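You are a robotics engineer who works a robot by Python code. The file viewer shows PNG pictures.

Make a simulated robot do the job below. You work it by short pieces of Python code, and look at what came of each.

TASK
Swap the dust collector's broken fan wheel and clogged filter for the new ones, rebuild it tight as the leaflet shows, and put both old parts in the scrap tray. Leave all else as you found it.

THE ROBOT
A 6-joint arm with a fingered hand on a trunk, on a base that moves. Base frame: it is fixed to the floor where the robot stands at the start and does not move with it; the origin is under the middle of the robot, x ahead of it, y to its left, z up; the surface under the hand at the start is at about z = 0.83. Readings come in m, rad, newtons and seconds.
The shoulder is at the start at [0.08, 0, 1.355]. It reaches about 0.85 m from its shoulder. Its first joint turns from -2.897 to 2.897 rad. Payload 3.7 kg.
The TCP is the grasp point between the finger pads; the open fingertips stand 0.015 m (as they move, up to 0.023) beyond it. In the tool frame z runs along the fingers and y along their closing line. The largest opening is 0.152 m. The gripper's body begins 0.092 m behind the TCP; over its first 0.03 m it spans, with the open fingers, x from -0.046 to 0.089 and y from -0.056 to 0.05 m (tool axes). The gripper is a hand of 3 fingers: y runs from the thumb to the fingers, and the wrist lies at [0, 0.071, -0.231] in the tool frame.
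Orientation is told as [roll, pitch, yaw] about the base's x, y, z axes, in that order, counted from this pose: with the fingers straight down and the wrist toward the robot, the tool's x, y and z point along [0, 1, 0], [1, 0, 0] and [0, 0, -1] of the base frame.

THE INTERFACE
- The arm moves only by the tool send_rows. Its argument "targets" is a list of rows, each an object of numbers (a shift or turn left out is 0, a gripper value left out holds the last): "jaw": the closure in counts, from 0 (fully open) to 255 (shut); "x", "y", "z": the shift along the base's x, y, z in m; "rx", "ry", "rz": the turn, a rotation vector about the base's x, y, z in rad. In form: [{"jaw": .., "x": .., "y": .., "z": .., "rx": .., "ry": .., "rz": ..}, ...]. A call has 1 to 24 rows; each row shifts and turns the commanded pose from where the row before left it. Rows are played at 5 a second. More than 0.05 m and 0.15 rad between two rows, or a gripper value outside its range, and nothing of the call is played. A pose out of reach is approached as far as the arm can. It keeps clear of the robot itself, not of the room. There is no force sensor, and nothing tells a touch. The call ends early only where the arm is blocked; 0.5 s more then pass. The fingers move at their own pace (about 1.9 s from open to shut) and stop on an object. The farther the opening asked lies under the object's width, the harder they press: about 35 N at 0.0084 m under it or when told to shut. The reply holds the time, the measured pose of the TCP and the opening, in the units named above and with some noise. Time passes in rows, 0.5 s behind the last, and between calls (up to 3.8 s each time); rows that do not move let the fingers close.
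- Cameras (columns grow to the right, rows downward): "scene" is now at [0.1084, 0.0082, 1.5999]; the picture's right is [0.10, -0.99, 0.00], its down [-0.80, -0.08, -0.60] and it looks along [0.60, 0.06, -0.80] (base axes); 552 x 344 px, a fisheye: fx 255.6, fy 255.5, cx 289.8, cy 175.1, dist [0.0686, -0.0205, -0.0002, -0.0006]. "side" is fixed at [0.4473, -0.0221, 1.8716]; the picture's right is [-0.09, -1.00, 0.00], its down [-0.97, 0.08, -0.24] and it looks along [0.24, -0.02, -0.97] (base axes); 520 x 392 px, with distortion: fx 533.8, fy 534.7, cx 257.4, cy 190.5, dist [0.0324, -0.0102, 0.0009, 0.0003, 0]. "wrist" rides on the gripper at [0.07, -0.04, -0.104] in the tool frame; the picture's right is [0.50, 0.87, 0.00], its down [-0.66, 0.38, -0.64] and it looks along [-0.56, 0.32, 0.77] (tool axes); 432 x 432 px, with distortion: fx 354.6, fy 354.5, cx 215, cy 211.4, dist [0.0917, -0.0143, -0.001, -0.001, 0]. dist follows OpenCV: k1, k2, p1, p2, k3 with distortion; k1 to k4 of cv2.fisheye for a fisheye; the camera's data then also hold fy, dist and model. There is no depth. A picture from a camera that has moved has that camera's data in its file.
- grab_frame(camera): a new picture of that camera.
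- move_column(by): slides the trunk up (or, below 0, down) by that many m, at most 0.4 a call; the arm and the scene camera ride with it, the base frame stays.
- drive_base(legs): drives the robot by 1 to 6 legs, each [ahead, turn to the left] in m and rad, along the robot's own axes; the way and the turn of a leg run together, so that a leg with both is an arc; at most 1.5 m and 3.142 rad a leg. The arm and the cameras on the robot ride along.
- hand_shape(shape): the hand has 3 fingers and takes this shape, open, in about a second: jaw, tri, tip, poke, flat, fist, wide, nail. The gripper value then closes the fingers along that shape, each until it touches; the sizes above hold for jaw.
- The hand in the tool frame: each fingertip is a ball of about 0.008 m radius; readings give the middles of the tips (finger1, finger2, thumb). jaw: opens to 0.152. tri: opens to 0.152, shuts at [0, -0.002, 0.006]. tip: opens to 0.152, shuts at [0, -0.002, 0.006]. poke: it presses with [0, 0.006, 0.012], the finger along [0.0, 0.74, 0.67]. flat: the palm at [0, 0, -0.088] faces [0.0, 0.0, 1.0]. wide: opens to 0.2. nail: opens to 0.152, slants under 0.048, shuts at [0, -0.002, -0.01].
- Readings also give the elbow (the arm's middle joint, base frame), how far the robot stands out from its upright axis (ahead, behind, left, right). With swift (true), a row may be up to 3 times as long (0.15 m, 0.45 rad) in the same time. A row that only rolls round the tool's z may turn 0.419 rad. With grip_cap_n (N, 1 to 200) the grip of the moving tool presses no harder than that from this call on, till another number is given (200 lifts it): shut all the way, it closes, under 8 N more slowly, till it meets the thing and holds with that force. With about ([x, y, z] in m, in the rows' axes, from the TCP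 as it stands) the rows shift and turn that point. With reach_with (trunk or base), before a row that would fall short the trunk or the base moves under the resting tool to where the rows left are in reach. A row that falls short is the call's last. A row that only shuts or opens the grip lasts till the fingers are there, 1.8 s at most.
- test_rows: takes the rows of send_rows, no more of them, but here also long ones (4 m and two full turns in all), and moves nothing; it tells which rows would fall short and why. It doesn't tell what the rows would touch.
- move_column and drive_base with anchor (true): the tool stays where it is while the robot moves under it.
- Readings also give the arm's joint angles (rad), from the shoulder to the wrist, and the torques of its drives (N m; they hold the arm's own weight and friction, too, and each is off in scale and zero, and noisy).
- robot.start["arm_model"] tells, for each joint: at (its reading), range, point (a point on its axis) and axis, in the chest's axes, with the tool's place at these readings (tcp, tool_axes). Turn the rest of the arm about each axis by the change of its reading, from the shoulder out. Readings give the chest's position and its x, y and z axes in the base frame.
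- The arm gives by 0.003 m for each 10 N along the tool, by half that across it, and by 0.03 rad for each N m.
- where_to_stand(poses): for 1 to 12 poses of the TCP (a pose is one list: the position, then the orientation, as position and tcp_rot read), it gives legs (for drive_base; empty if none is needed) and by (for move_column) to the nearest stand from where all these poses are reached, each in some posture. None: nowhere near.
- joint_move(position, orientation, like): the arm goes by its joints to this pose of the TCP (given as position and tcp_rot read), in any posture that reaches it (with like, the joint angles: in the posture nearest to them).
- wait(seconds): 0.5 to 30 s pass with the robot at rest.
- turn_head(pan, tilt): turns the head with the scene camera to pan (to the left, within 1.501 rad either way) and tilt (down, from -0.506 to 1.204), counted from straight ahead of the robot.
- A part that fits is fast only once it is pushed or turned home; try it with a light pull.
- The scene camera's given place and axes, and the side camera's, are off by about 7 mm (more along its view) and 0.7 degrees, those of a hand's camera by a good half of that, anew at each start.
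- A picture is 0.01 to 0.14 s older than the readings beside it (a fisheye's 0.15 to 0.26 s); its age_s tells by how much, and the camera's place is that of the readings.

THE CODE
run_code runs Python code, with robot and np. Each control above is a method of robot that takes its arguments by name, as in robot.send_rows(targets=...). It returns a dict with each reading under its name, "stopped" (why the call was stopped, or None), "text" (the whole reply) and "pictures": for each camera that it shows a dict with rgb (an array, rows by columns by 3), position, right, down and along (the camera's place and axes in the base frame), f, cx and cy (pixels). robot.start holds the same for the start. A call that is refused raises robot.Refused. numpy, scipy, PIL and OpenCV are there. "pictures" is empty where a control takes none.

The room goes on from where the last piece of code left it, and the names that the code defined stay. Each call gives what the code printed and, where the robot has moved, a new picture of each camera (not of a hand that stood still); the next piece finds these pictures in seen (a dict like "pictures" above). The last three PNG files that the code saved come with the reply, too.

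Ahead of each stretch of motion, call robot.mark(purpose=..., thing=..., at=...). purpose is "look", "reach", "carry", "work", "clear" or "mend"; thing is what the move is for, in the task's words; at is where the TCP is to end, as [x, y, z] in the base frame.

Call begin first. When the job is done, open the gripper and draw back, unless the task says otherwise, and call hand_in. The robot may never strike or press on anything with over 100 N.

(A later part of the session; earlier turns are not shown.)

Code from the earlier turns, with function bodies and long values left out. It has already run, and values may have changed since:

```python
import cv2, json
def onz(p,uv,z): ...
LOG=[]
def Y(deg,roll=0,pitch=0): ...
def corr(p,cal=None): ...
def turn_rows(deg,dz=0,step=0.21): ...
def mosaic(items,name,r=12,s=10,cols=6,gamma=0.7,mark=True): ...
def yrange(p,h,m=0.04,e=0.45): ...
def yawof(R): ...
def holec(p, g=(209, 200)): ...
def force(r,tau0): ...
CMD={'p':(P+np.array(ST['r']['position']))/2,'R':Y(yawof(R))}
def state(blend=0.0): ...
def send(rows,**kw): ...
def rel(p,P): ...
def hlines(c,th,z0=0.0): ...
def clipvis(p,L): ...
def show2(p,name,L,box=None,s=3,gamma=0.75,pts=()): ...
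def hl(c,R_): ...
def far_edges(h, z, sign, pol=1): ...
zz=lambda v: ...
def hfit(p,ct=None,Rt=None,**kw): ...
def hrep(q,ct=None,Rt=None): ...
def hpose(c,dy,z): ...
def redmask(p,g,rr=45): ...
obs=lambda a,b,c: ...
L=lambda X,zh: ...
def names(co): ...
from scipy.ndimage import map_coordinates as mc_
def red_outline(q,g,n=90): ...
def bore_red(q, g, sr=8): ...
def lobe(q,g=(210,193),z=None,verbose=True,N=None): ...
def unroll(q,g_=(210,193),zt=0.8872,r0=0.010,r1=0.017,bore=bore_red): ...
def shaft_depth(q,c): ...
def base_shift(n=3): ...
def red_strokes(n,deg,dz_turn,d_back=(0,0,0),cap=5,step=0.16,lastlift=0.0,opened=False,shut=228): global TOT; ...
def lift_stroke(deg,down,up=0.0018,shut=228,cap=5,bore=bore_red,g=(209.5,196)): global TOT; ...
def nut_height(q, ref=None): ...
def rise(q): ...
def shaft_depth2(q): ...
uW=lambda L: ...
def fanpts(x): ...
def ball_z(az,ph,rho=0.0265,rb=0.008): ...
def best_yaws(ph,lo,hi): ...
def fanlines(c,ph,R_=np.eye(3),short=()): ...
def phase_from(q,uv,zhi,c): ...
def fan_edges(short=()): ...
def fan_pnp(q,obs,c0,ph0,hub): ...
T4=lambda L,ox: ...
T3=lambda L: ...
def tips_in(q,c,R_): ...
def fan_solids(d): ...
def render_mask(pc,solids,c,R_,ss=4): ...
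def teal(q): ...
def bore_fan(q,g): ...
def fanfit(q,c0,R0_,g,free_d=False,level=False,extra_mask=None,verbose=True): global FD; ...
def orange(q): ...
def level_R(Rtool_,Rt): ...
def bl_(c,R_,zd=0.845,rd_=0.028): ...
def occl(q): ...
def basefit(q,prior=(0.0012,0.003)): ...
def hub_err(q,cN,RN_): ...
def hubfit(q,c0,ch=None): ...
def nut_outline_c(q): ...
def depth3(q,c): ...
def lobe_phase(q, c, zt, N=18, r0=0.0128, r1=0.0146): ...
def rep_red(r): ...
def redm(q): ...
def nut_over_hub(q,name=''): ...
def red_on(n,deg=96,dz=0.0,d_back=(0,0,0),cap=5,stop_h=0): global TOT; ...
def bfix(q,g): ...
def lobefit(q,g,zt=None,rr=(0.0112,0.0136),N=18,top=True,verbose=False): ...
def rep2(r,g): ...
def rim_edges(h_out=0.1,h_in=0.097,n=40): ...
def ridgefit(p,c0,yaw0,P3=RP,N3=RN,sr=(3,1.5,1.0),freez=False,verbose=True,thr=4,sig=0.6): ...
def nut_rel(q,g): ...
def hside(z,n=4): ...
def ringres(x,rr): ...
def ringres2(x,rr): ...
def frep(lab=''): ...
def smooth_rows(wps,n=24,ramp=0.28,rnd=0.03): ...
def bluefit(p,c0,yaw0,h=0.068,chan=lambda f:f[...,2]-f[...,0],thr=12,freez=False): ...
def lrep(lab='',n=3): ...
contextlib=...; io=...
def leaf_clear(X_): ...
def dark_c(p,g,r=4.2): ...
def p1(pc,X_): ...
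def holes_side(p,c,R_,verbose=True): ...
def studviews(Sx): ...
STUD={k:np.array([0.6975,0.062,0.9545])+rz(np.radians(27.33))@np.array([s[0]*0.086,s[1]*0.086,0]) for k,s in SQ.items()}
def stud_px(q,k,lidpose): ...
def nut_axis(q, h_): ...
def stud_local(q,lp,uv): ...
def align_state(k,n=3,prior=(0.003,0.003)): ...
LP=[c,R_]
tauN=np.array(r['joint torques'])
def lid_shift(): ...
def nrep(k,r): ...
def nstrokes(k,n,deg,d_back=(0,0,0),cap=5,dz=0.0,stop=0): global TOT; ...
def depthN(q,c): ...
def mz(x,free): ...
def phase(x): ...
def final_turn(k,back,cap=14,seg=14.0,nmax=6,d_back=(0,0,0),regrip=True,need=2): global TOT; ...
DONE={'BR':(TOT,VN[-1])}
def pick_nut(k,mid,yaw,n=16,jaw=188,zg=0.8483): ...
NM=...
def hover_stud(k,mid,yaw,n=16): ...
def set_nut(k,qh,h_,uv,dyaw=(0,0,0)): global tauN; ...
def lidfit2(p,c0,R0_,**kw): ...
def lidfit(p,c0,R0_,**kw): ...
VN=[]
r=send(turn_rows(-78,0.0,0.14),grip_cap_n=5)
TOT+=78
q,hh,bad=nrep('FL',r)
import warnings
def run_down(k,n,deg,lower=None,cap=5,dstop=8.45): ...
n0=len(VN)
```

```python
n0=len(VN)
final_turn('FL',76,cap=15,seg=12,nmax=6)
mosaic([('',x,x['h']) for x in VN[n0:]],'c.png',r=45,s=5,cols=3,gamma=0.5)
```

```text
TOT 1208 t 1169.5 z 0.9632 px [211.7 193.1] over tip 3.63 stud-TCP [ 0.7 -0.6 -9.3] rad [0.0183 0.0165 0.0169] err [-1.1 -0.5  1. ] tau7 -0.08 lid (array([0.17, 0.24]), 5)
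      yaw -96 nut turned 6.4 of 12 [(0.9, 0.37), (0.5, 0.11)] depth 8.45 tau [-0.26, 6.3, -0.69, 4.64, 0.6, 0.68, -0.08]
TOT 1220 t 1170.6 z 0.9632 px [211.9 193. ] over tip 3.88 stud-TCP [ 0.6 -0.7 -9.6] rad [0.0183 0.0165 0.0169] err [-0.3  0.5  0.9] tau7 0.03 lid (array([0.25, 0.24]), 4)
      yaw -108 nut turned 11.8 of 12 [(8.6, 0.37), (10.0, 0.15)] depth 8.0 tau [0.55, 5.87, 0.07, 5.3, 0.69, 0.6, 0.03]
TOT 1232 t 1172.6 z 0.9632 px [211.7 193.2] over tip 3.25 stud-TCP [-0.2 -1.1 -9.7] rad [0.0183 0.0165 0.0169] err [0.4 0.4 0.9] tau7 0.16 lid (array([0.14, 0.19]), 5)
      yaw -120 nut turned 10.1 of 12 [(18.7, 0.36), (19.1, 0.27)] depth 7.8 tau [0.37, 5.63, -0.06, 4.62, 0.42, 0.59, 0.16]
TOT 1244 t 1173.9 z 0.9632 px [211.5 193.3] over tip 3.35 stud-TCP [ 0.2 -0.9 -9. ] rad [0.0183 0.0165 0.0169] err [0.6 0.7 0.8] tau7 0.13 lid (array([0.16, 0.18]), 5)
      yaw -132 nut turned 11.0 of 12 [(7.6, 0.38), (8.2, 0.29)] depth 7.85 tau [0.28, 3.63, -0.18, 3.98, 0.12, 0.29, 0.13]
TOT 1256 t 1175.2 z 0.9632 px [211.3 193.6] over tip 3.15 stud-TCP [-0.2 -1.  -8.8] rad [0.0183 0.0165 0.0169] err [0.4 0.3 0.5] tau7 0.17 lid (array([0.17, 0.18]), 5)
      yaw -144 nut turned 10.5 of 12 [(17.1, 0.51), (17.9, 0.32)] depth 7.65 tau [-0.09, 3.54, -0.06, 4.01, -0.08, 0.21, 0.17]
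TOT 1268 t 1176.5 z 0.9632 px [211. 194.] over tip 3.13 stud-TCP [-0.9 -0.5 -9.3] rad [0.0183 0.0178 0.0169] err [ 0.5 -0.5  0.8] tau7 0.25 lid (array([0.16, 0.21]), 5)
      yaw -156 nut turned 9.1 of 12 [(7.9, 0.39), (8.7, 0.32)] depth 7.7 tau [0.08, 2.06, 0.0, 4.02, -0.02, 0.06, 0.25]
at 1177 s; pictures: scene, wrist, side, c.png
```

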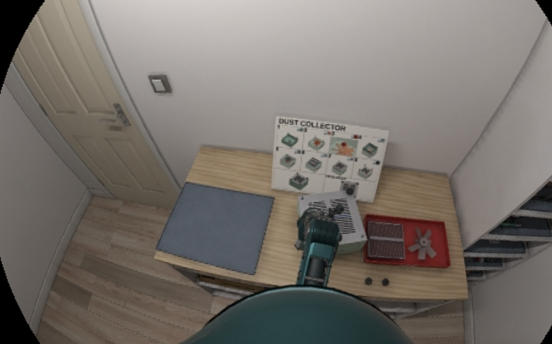

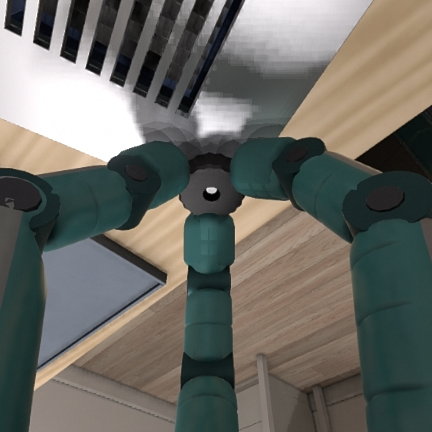

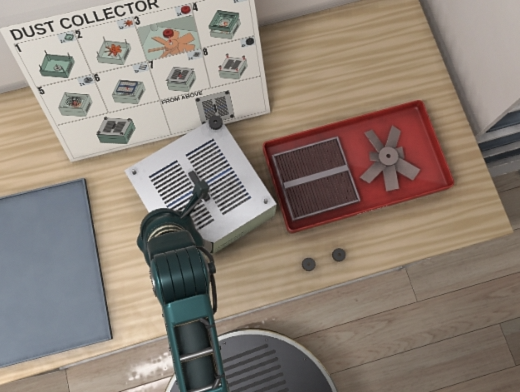

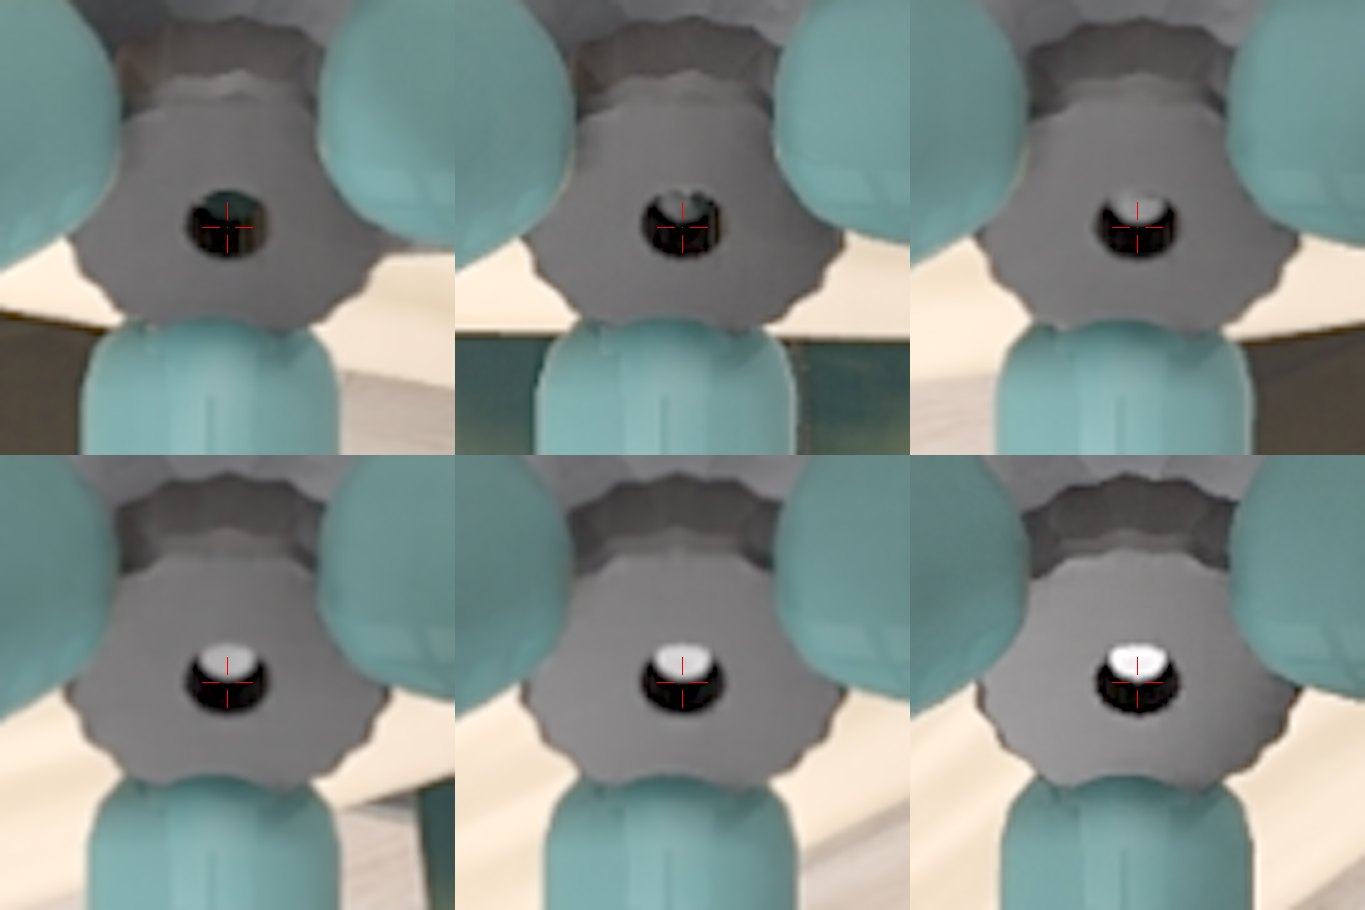

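```python
REF={}
for k in ('BL','FR','FL','BR'):
    ref=[(i,x) for i,x in enumerate(LOG[:96]) if np.hypot(*(x['P']-STUD[k])[:2])<0.014 and x['P'][2]<0.9675]
    REF[k]=ref; out=[]
    for i,x in ref[:8]:
        try: out.append((i,round(yawof(x['R'])),depthN(x,holec(x)[0])))
        except Exception: out.append((i,'err'))
    print(k,out)
ims=[('ref%d'%i,x,holec(x)[0]) for i,x in REF['FL'][:2]]+[('T%d'%j,VN[j],VN[j]['h']) for j in (12,13,19,25)]
mosaic(ims,'c.png',r=13,s=16,cols=3,gamma=0.7)
```

```text
BL [(2, -143, 8.0), (3, -143, 8.2), (4, -53, 8.5), (5, -53, 8.45), (6, -53, 8.55), (7, -151, 8.5), (8, -152, 8.55), (9, -47, 9.25)]
FR [(33, -182, 8.7), (34, -182, 8.65), (35, -95, 8.6), (36, -95, 9.05), (37, -95, 9.4), (38, -95, 9.65), (39, -95, 10.3), (40, -95, None)]
FL [(53, -160, 8.05), (54, -160, 8.3), (55, -80, None), (56, -80, 8.85), (57, -80, None), (58, -80, None), (59, -80, None), (60, -80, None)]
BR [(75, -170, 8.3), (76, -170, 8.35), (77, -83, 8.55), (78, -83, 8.75), (79, -83, 9.35), (80, -83, 9.75), (81, -83, 9.8), (82, -83, 10.15)]
at 1177 s; pictures: c.png
```

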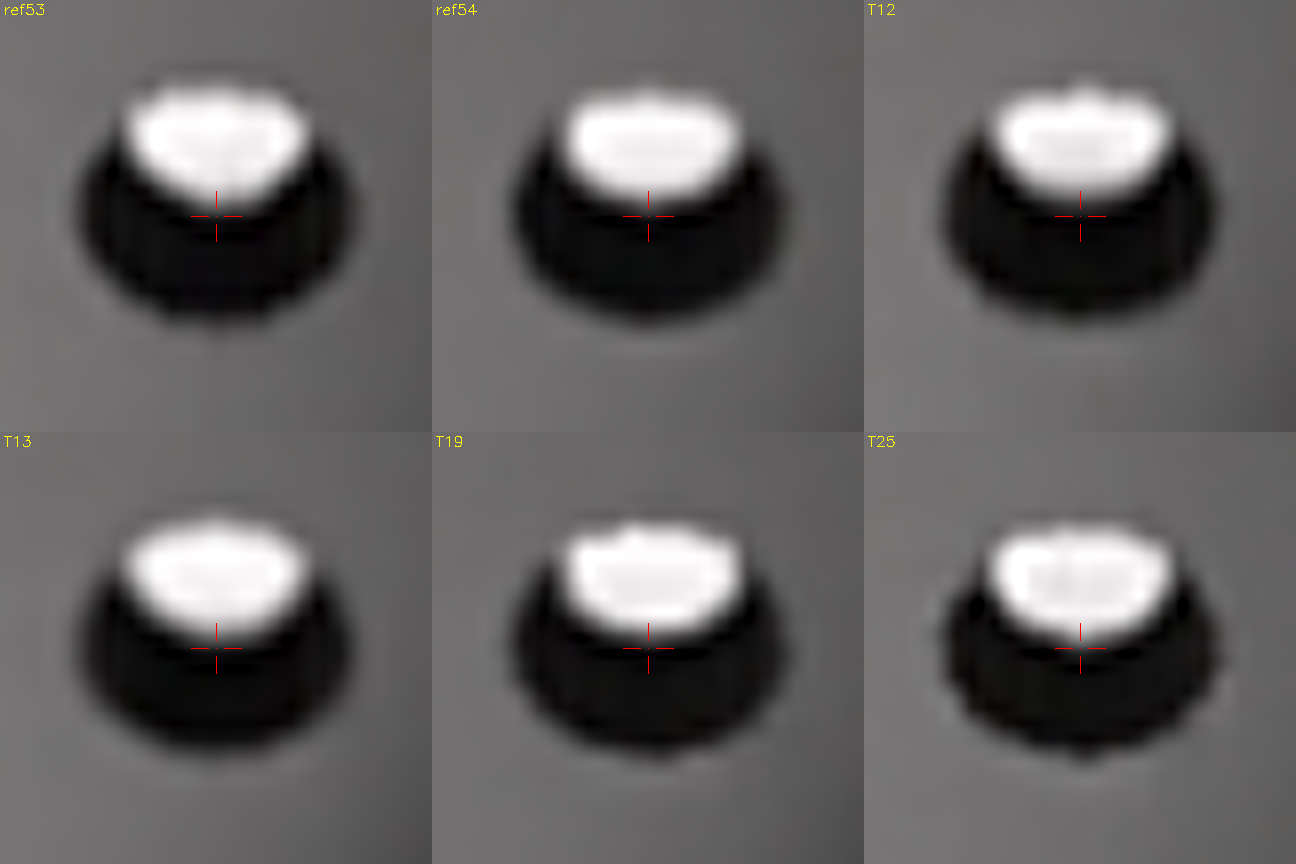

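```python
def tiparea(x,h_):
    G=x['fl'].mean(2).astype(np.float32); g=np.arange(-9,9,0.1); Xg,Yg=np.meshgrid(g,np.arange(-10,6,0.1)); v=mc_(G,[h_[1]+Yg,h_[0]+Xg],order=1)
    hi=np.percentile(v,97); bg=np.median(v[:10]); lo=np.percentile(v,5); m=v>(hi+ (bg+lo)/2)/2
    dist=np.linalg.norm(onz(corr(x),h_,x['P'][2]-0.0055)-corr(x)['position']); 
    return round(m.sum()*0.01,1),round(Yg[m].mean(),2),round(hi)
for i,x in REF['FL'][:2]: print('ref',i,tiparea(x,holec(x)[0]))
for j,x in enumerate(VN):
    if yawof(x['R'])<-140: print(j,round(yawof(x['R'])),tiparea(x,x['h']),x['tau'][-1])
```

```text
ref 53 (np.float64(52.9), np.float64(-4.72), 242)
ref 54 (np.float64(49.7), np.float64(-4.59), 245)
0 -160 (np.float64(85.9), np.float64(-6.05), 77) 0.14
1 -160 (np.float64(83.2), np.float64(-6.06), 72) 0.18
2 -160 (np.float64(83.3), np.float64(-6.0), 73) 0.06
3 -160 (np.float64(84.5), np.float64(-6.19), 76) 0.19
4 -160 (np.float64(38.6), np.float64(-5.54), 111) 0.04
5 -160 (np.float64(101.5), np.float64(-6.21), 83) -0.06
6 -160 (np.float64(30.3), np.float64(-5.76), 143) -0.01
7 -160 (np.float64(30.2), np.float64(-4.89), 115) 0.18
8 -160 (np.float64(32.2), np.float64(-5.64), 152) -0.06
9 -160 (np.float64(38.2), np.float64(-5.22), 186) -0.17
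10 -160 (np.float64(42.1), np.float64(-5.13), 189) 0.01
11 -160 (np.float64(44.3), np.float64(-4.92), 223) -0.01
12 -160 (np.float64(47.2), np.float64(-4.84), 223) -0.18
13 -160 (np.float64(51.0), np.float64(-4.61), 240) 0.2
18 -147 (np.float64(50.5), np.float64(-4.58), 174) -0.02
19 -160 (np.float64(52.8), np.float64(-4.52), 235) 0.1
24 -144 (np.float64(53.7), np.float64(-4.41), 154) 0.17
25 -156 (np.float64(54.7), np.float64(-4.37), 206) 0.25
at 1177 s; pictures: none, as the robot has not moved
```

```python
def tip_red(x):
    c,_=bore_red(x,tuple(holec_guess(x))); G=x['fl'][...,2].astype(np.float32); Xg,Yg=np.meshgrid(np.arange(-11,11,0.1),np.arange(-12,6,0.1)); v=mc_(G,[c[1]+Yg,c[0]+Xg],order=1)
    hi=np.percentile(v,97); lo=np.percentile(v,5); ch=mc_((x['fl'][...,0]-x['fl'][...,2]).astype(np.float32),[c[1]+Yg,c[0]+Xg],order=1); m=(v>(hi+lo)/2)&(ch<25)
    col=[Yg[:,j][m[:,j]].max() for j in range(m.shape[1]) if abs(Xg[0,j])<4 and m[:,j].any()]
    return round(m.sum()*0.01,1),round(Yg[m].mean(),2),round(np.mean(col),2),round(hi),c.round(1)
def holec_guess(x):
    f=x['fl']; ch=cv2.GaussianBlur((f[...,0]-f[...,1]).astype(np.float32),(0,0),4)[185:212,198:222]; j=np.unravel_index(ch.argmin(),ch.shape); return (198+j[1],185+j[0]+1)
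for i in (145,146,147,148,149,150,218,219,220,221,222,223,224,225,226,227,228,230,231,232):
    try: print(i,round(yawof(LOG[i]['R'])),tip_red(LOG[i]))
    except Exception as e: print(i,'err')
mosaic([(str(i),LOG[i],bore_red(LOG[i],holec_guess(LOG[i]))[0]) for i in (145,146,222,223,227,232)],'c.png',r=15,s=14,cols=3,gamma=0.7)
```

```text
145 -162 (np.float64(106.1), np.float64(-4.39), np.float64(-0.19), 246, array([209.2, 191.8]))
146 -162 (np.float64(105.9), np.float64(-4.33), np.float64(0.02), 246, array([211. , 194.1]))
147 -138 (np.float64(100.8), np.float64(-4.36), np.float64(-0.24), 190, array([212.2, 193.2]))
148 -68 (np.float64(86.0), np.float64(-4.44), np.float64(-0.7), 50, array([211.7, 194.2]))
149 -68 (np.float64(75.4), np.float64(-4.81), np.float64(-1.64), 51, array([209.6, 196.7]))
150 -68 (np.float64(70.0), np.float64(-4.95), np.float64(-1.87), 49, array([209.8, 196.6]))
218 -164 (np.float64(45.5), np.float64(-5.96), np.float64(-3.84), 199, array([208.9, 197.7]))
219 -164 (np.float64(58.6), np.float64(-5.78), np.float64(-3.17), 237, array([208.1, 198. ]))
220 -164 (np.float64(77.0), np.float64(-5.31), np.float64(-2.15), 245, array([209., 197.]))
221 -164 (np.float64(81.6), np.float64(-5.08), np.float64(-1.68), 245, array([209.8, 197.2]))
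222 -164 (np.float64(95.7), np.float64(-4.72), np.float64(-0.83), 251, array([209.8, 196.4]))
223 -164 (np.float64(95.9), np.float64(-4.61), np.float64(-0.59), 248, array([207.5, 197.7]))
224 -114 (np.float64(87.6), np.float64(-4.15), np.float64(-0.29), 83, array([210.5, 199.4]))
225 -126 (np.float64(91.5), np.float64(-4.37), np.float64(-0.51), 144, array([208.6, 200.2]))
226 -138 (np.float64(94.5), np.float64(-4.37), np.float64(-0.51), 178, array([207.9, 200.4]))
227 -152 (np.float64(107.5), np.float64(-4.49), np.float64(-0.23), 245, array([209. , 196.5]))
228 -165 (np.float64(52.7), np.float64(-5.61), np.float64(-3.8), 221, array([213. , 197.7]))
230 -121 (np.float64(88.2), np.float64(-4.43), np.float64(-0.7), 121, array([209.7, 205.1]))
231 -129 (np.float64(88.6), np.float64(-4.57), np.float64(-0.91), 147, array([210.3, 205. ]))
232 -142 (np.float64(90.2), np.float64(-4.55), np.float64(-0.9), 195, array([210.1, 204.3]))
at 1177 s; pictures: c.png
```

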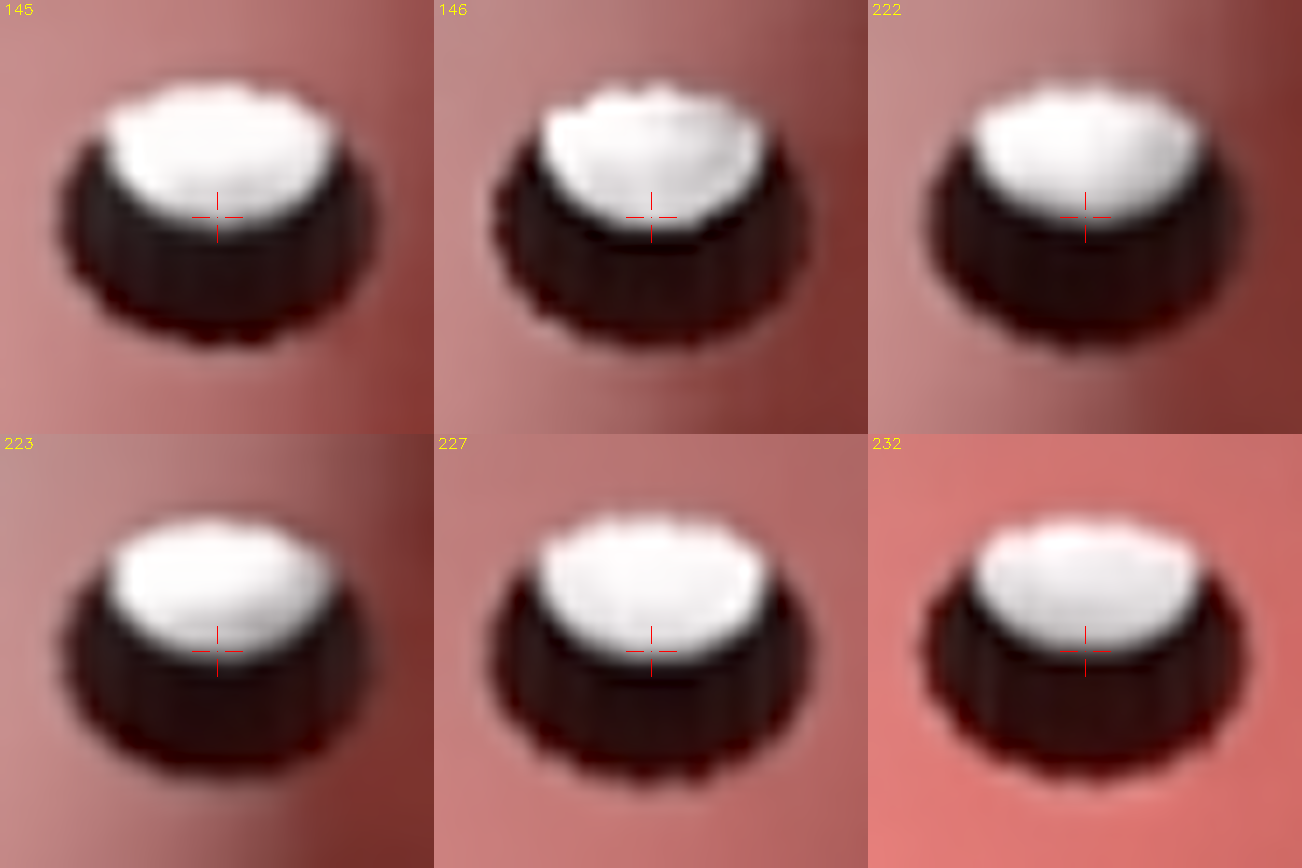

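```python
n0=len(VN)
final_turn('FL',48,cap=15,seg=12,nmax=4,d_back=(0,-0.0003,-0.0003))
mosaic([('',x,x['h']) for x in VN[n0:]],'c.png',r=45,s=4,cols=4,gamma=0.5)
```

```text
TOT 1280 t 1180.7 z 0.9629 px [207.8 195.3] over tip 3.26 stud-TCP [-0.3  0.3 -8.4] rad [0.0183 0.0178 0.0186] err [ 0.1 -0.4 -0.5] tau7 0.55 lid (array([0.14, 0.14]), 4)
      yaw -120 nut turned 0.4 of 12 [(8.1, 0.46), (7.4, 0.21)] depth 7.75 tau [-0.66, 5.1, -0.15, 5.01, 0.97, 0.31, 0.55]
TOT 1292 t 1181.8 z 0.9629 px [206.  192.8] over tip 3.36 stud-TCP [ 1.7  1.  -7.8] rad [0.0176 0.0157 0.0188] err [-0.9 -0.9 -0.2] tau7 0.28 lid (array([0.15, 0.22]), 5)
      yaw -132 nut turned 2.4 of 12 [(5.1, 0.27), (6.0, 0.21)] depth 7.85 tau [-1.33, 6.09, -0.36, 5.8, 0.86, 1.28, 0.28]
STOPPED TURNING
at 1182 s; pictures: scene, wrist, side, c.png
```

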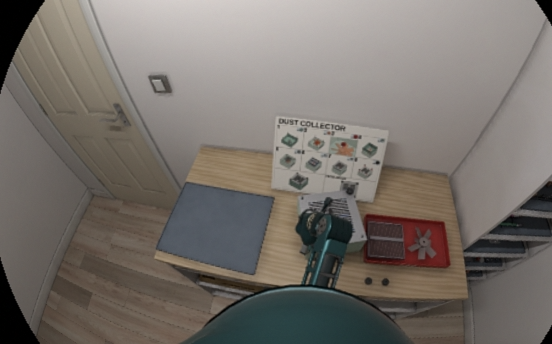

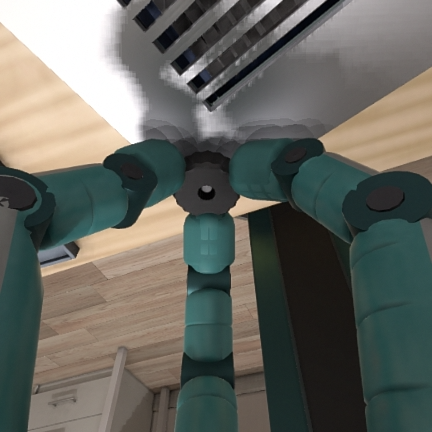

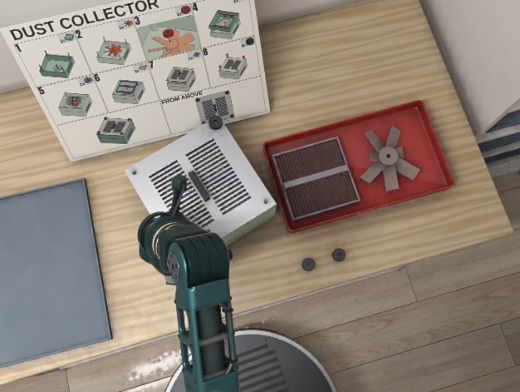

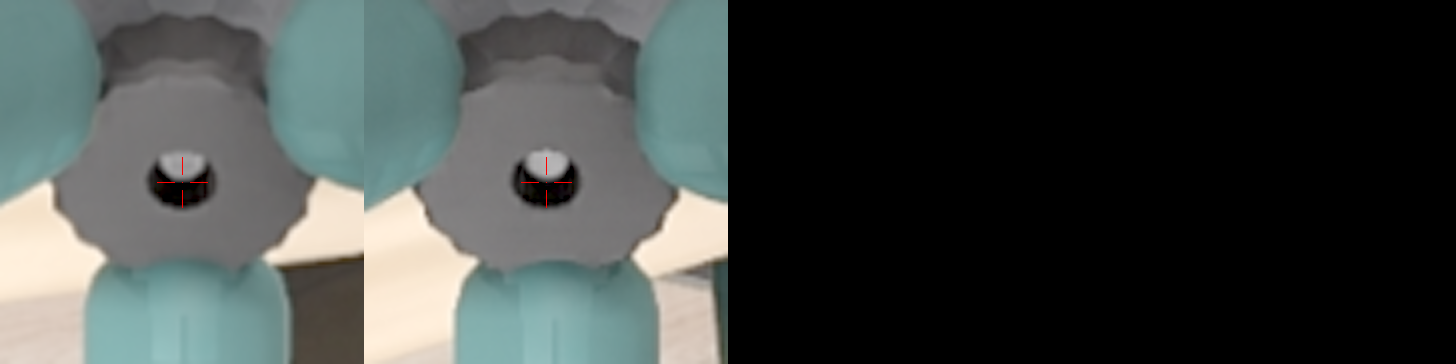

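```python
DONE['FL']=(TOT,VN[-1])
robot.mark(purpose="clear",thing=NM['FL'],at=[0.58,0.09,0.995])
send([dict(jaw=188),dict(z=0.004)])
okk=pick_nut('BL',[((0.5815,0.0975,0.997),Y(-136)),((0.553,-0.06,0.99),Y(-156)),((0.556,-0.125,0.935),Y(-160))],-160,n=15); print(okk)
import shutil; shutil.copy('c.png','p.png')
print(yrange((*STUD['BL'][:2],0.997),1.4756),yrange((*STUD['BL'][:2],0.963),1.4756))
if okk: qh,h_=hover_stud('BL',[((0.565,-0.115,0.975),Y(-146)),((0.64,0.01,1.005),Y(-108)),((0.72,0.155,1.003),Y(-56))],-50,n=22)
```

```text
reach ############### max step 0.0298
t 1186.8 cmd [ 0.5563 -0.13    0.868 ] yaw -160.0 err mm [-0.8 -0.1  1.2] deg [-0.14  0.08 -0.11] gap 0.0397 h 1.4758 q [0.946, 0.03, 0.0, 1.539, 0.625, -1.237, 1.99]
hover [209.9 170.6] [206.4 163. ] [ -1.9   1.6 -25.6]
t 1187.6 cmd [ 0.5542 -0.1285  0.8483] yaw -160.0 err mm [-0.9  0.1 -0.3] deg [-0.11  0.09 -0.12] gap 0.0397 h 1.4758 q [0.946, 0.031, 0.0, 1.457, 0.644, -1.175, 1.939]
down [210.  193.3] [ 0.1 -0.4 -5.6] (array([0.028 , 0.0287, 0.0284]), array([0.0058, 0.0071, 0.006 ]))
closed [211.  195.1] (array([0.0201, 0.0182, 0.0176]), array([0.0063, 0.0052, 0.0063])) 0.0205
lifted [210.7 195.4] [0.0201 0.0182 0.0176]
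True
(-155, -30, 125) (-156, -48, 108)
reach ###################### max step 0.0297
t 1195.2 cmd [0.7345 0.1778 0.997 ] yaw -50.0 err mm [-0.7 -0.1 -0.1] deg [ 0.33 -0.11 -0.33] gap 0.0209 h 1.4758 q [0.101, 0.799, 0.0, 0.77, 0.628, -1.904, 1.136]
[211.621  194.8972]
edges 456 of 506 med 0.2 c [0.6955 0.0619 0.9444] rpy [-0.05  0.1  27.05]
[0.733  0.1776 0.9544] [-0.0005 -0.0008 -0.0421] [210.0732 148.3742]
at 1195 s; pictures: scene, wrist, side, p.png, w.png, c.png
```

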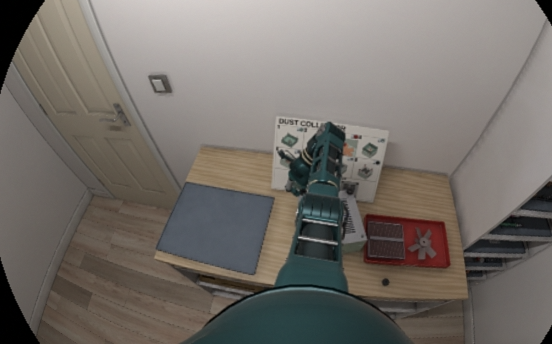

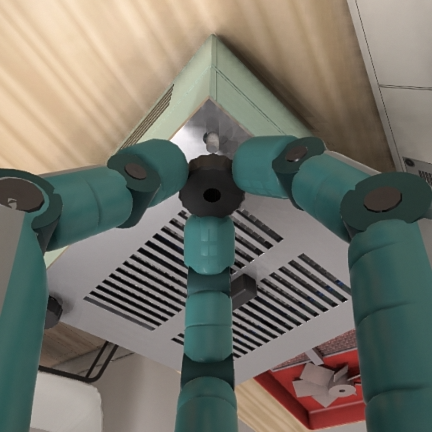

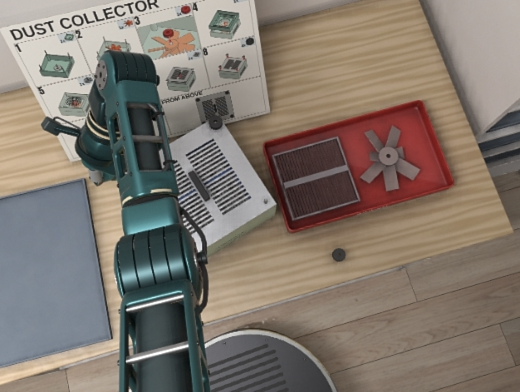

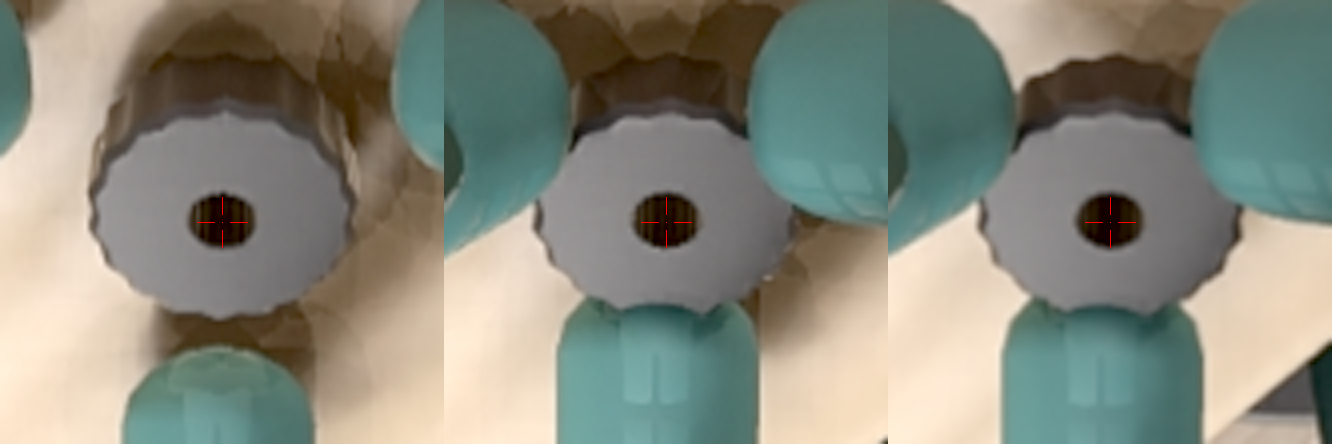

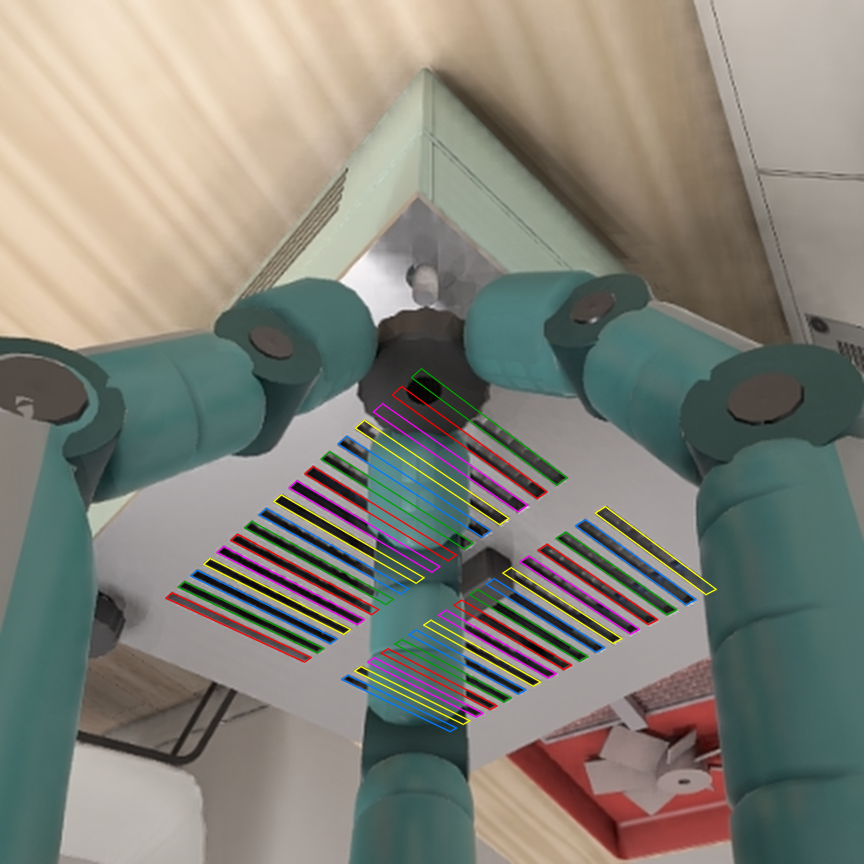

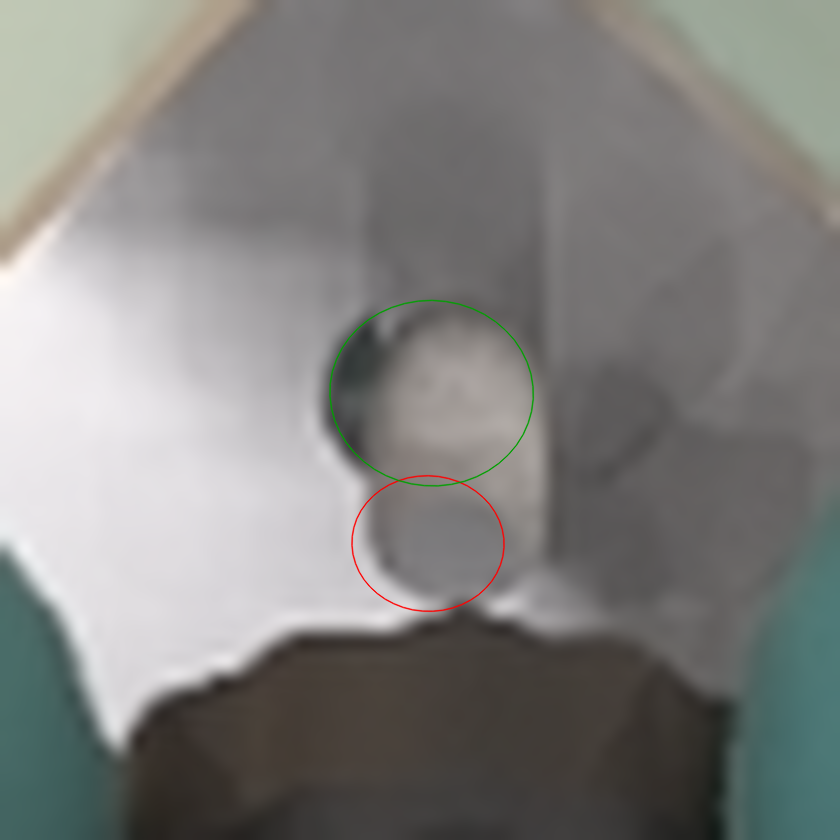

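```python
import inspect
print(CMD)
print(h_, STUD)
state()
```

```text
{'p': array([0.7342, 0.1778, 0.997 ]), 'R': array([[ 0.7671,  0.6415,  0.0006],
       [ 0.6415, -0.7671,  0.0018],
       [ 0.0016, -0.001 , -1.    ]])}
[211.621  194.8972] {'FL': array([0.5816, 0.0989, 0.9545]), 'FR': array([ 0.6606, -0.0539,  0.9545]), 'BR': array([0.8134, 0.0251, 0.9545]), 'BL': array([0.7344, 0.1779, 0.9545])}
t 1195.2 cmd [0.7342 0.1778 0.997 ] yaw -50.1 err mm [-0.5 -0.1 -0.1] deg [ 0.23 -0.08 -0.23] gap 0.0209 h 1.4758 q [0.101, 0.799, 0.0, 0.77, 0.628, -1.904, 1.136]
at 1195 s; pictures: none, as the robot has not moved
```

```python
robot.mark(purpose="carry",thing=NM['BL'],at=[0.7344,0.1779,0.966])
q,okk=set_nut('BL',qh,h_,(212.2,148.7),dyaw=(0,0)); print(okk)
show2(q,'c.png',[],(160,130,270,240),8,0.8)
```

```text
[0.0866 0.0853 0.0105]
[-0.0004 -0.0009 -0.0368] 0.005100000000000003
t 1196.4 cmd [0.7338 0.1769 0.9757] yaw -50.1 err mm [-0.1 -0.9  0.5] deg [ 0.23 -0.1  -0.33] gap 0.0214 h 1.4758 q [0.103, 0.817, 0.0, 0.654, 0.611, -1.826, 1.075]
nut px [211.4 196.1] zeta 0.0043 stud-nut mm [-0.    0.13] nut top over stud tip mm 17.5 TCP over tip 21.8 lid rpy [-0.07  0.08 27.01] [0.0186 0.0182 0.0176]
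t 1197.5 cmd [0.7338 0.177  0.968 ] yaw -50.1 err mm [-0.6 -0.3  0. ] deg [ 0.26 -0.08 -0.28] gap 0.0204 h 1.4758 q [0.103, 0.833, 0.0, 0.592, 0.604, -1.785, 1.047]
nut px [211.2 195.5] zeta 0.0047 stud-nut mm [ 0.14 -0.14] nut top over stud tip mm 9.0 TCP over tip 13.7 lid rpy [ 0.03  0.11 27.11] [0.0194 0.0182 0.0176]
[ 0.2 -0.9  0.6]
t 1198.4 cmd [0.7339 0.1769 0.9644] yaw -50.1 err mm [0.1 0.2 2. ] deg [ 0.29 -0.15 -0.25] gap 0.0207 h 1.4759 q [0.103, 0.845, 0.0, 0.555, 0.602, -1.766, 1.033]
nut px [211.1 196.5] zeta 0.0041 stud-nut mm [-0.14 -0.45] nut top over stud tip mm 7.7 TCP over tip 11.8 lid rpy [ 0.03  0.08 27.1 ] [0.0194 0.0182 0.0176]
[ 1.1 -0.2 -3.9]
True
at 1198 s; pictures: scene, wrist, side, c.png
```

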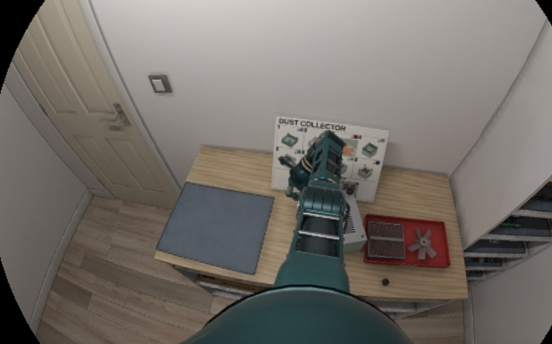

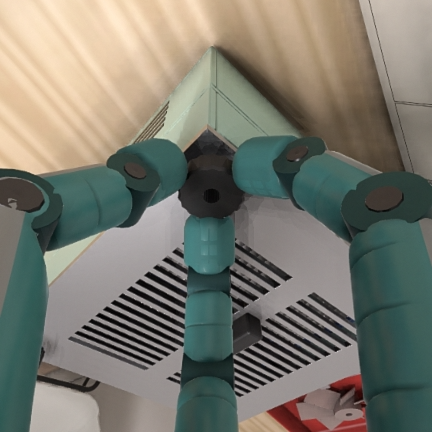

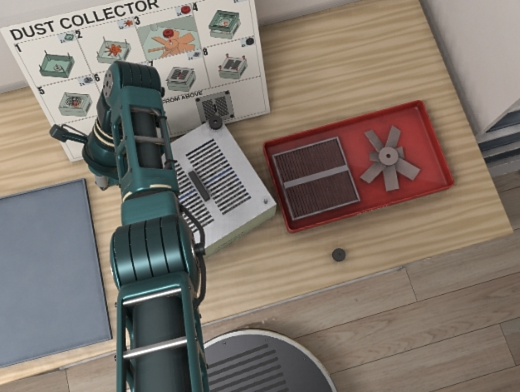

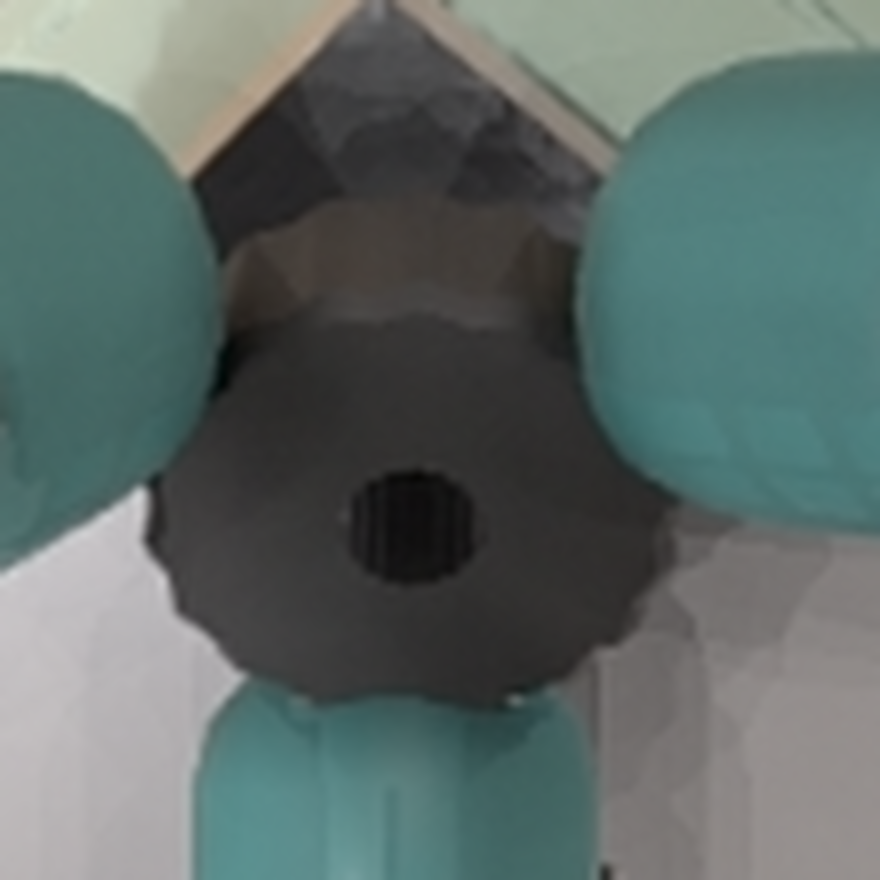

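```python
LP[0]=np.array([0.6975,0.0615,0.9442]); VN=[]; TOT=0
robot.mark(purpose="work",thing=NM['BL'],at=[0.7339,0.1769,0.964])
r=send(turn_rows(-102,0,0.14),grip_cap_n=5); TOT+=102; q,hh,bad=nrep('BL',r); print(bad); state()
print(force(r,tauN)[0].round(1))
show2(q,'c.png',[],(160,130,270,240),6,0.8)
```

```text
TOT 102 t 1201.4 z 0.9644 px [209.9 195.7] over tip 6.66 stud-TCP [ -0.3  -0.3 -11.3] rad [0.0182 0.0182 0.0176] err [ 1.6 -0.1  1.1] tau7 0.07 lid (array([0.24, 0.19]), 4)
False
t 1201.4 cmd [0.7339 0.1769 0.9644] yaw -152.1 err mm [ 1.6 -0.1  1.1] deg [ 0.23  0.07 -0.09] gap 0.0207 h 1.4758 q [0.014, 0.407, 0.0, 1.375, 0.18, -1.105, 2.869]
[ 2.5  0.8 -8.3]
at 1201 s; pictures: scene, wrist, side, c.png
```

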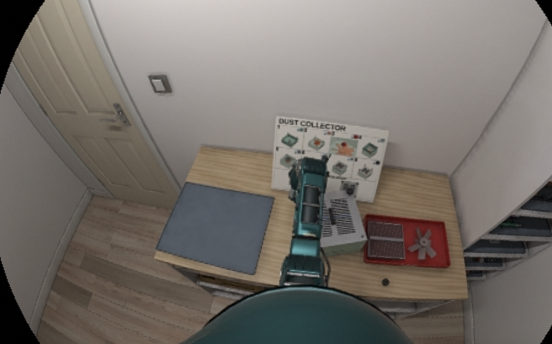

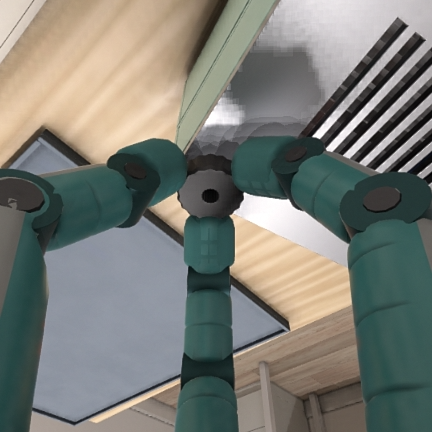

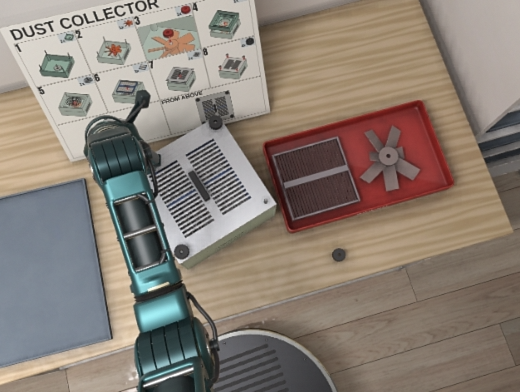

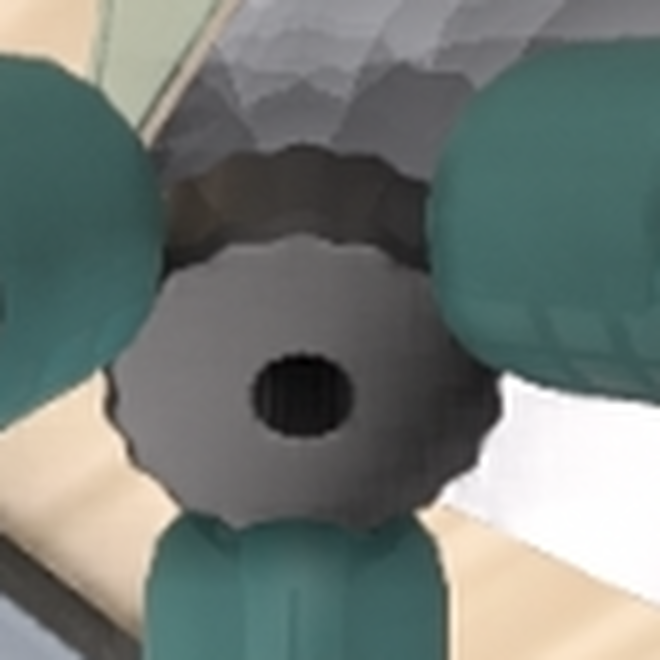

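```python
nstrokes('BL',2,102,d_back=(0,0,-0.0005))
for x in VN[-2:]:
    try: print(depthN(x,x['h']))
    except Exception as e: print(e)
show2(VN[-1],'c.png',[],(160,130,270,240),6,0.8)
```

```text
TOT 204 t 1208.2 z 0.9639 px [210.4 197.6] over tip 6.36 stud-TCP [ 0.1 -0.8 -9.1] rad [0.0182 0.0182 0.0176] err [ 1.   0.7 -0.3] tau7 0.01 lid (array([0.24, 0.18]), 4)
TOT 306 t 1214.9 z 0.9639 px [209.1 197.3] over tip 5.79 stud-TCP [ 0.3 -0.4 -8.8] rad [0.0184 0.0182 0.0176] err [ 0.9  0.2 -0.1] tau7 0.07 lid (array([0.24, 0.18]), 4)
None
None
at 1215 s; pictures: scene, wrist, side, c.png
```

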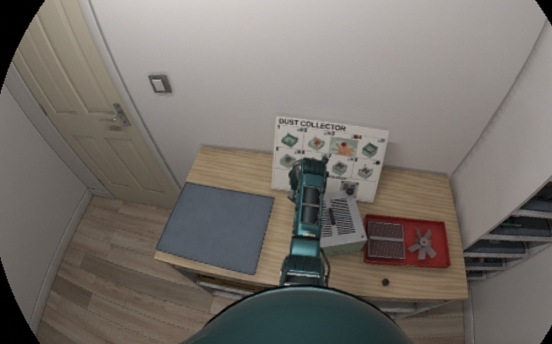

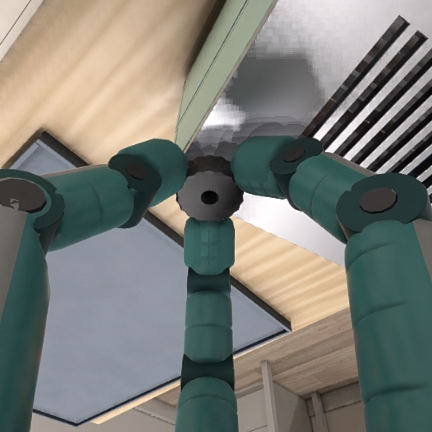

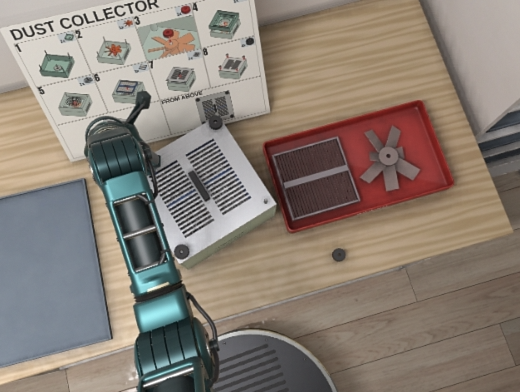

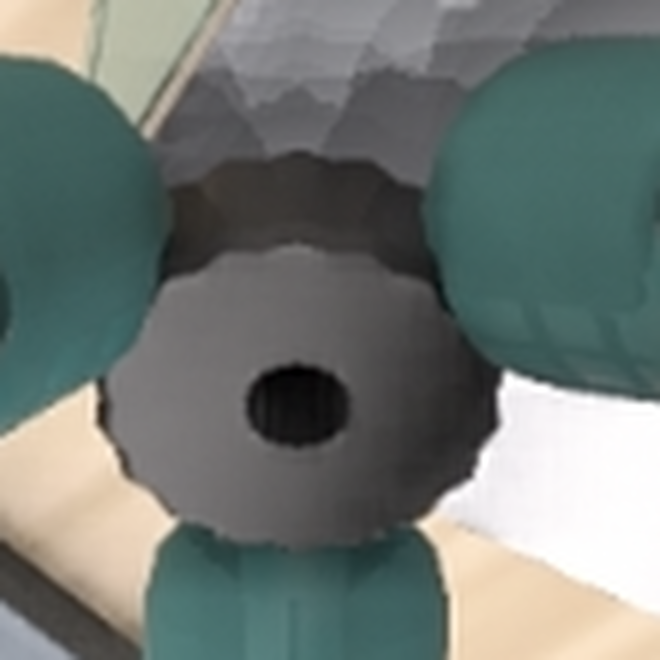

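```python
run_down('BL',4,102)
show2(VN[-1],'c.png',[],(190,175,230,215),20,0.5)
```

```text
TOT 408 t 1221.5 z 0.9639 px [208.1 195.6] over tip 5.61 stud-TCP [ 1.  -0.4 -8.8] rad [0.0193 0.0184 0.0186] err [ 0.3 -0.2 -0.4] tau7 -0.04 lid (array([0.24, 0.19]), 4) depth None
TOT 510 t 1228.3 z 0.9639 px [209.  194.7] over tip 5.47 stud-TCP [ 0.9 -0.7 -9.2] rad [0.0193 0.0171 0.0179] err [0.5 0.6 0.6] tau7 -0.15 lid (array([0.24, 0.19]), 4) depth 10.4
TOT 612 t 1235.1 z 0.9639 px [210.7 196.3] over tip 5.58 stud-TCP [-0.2 -0.8 -9.3] rad [0.0193 0.0185 0.0179] err [1.2 1.5 0.1] tau7 0.01 lid (array([0.24, 0.19]), 4) depth 10.3
TOT 714 t 1241.6 z 0.9639 px [209.2 195.4] over tip 4.93 stud-TCP [ 0.2 -0.4 -9.1] rad [0.0193 0.0185 0.0196] err [ 1.2  0.2 -0.4] tau7 -0.09 lid (array([0.24, 0.18]), 4) depth 9.95
at 1242 s; pictures: scene, wrist, side, c.png
```

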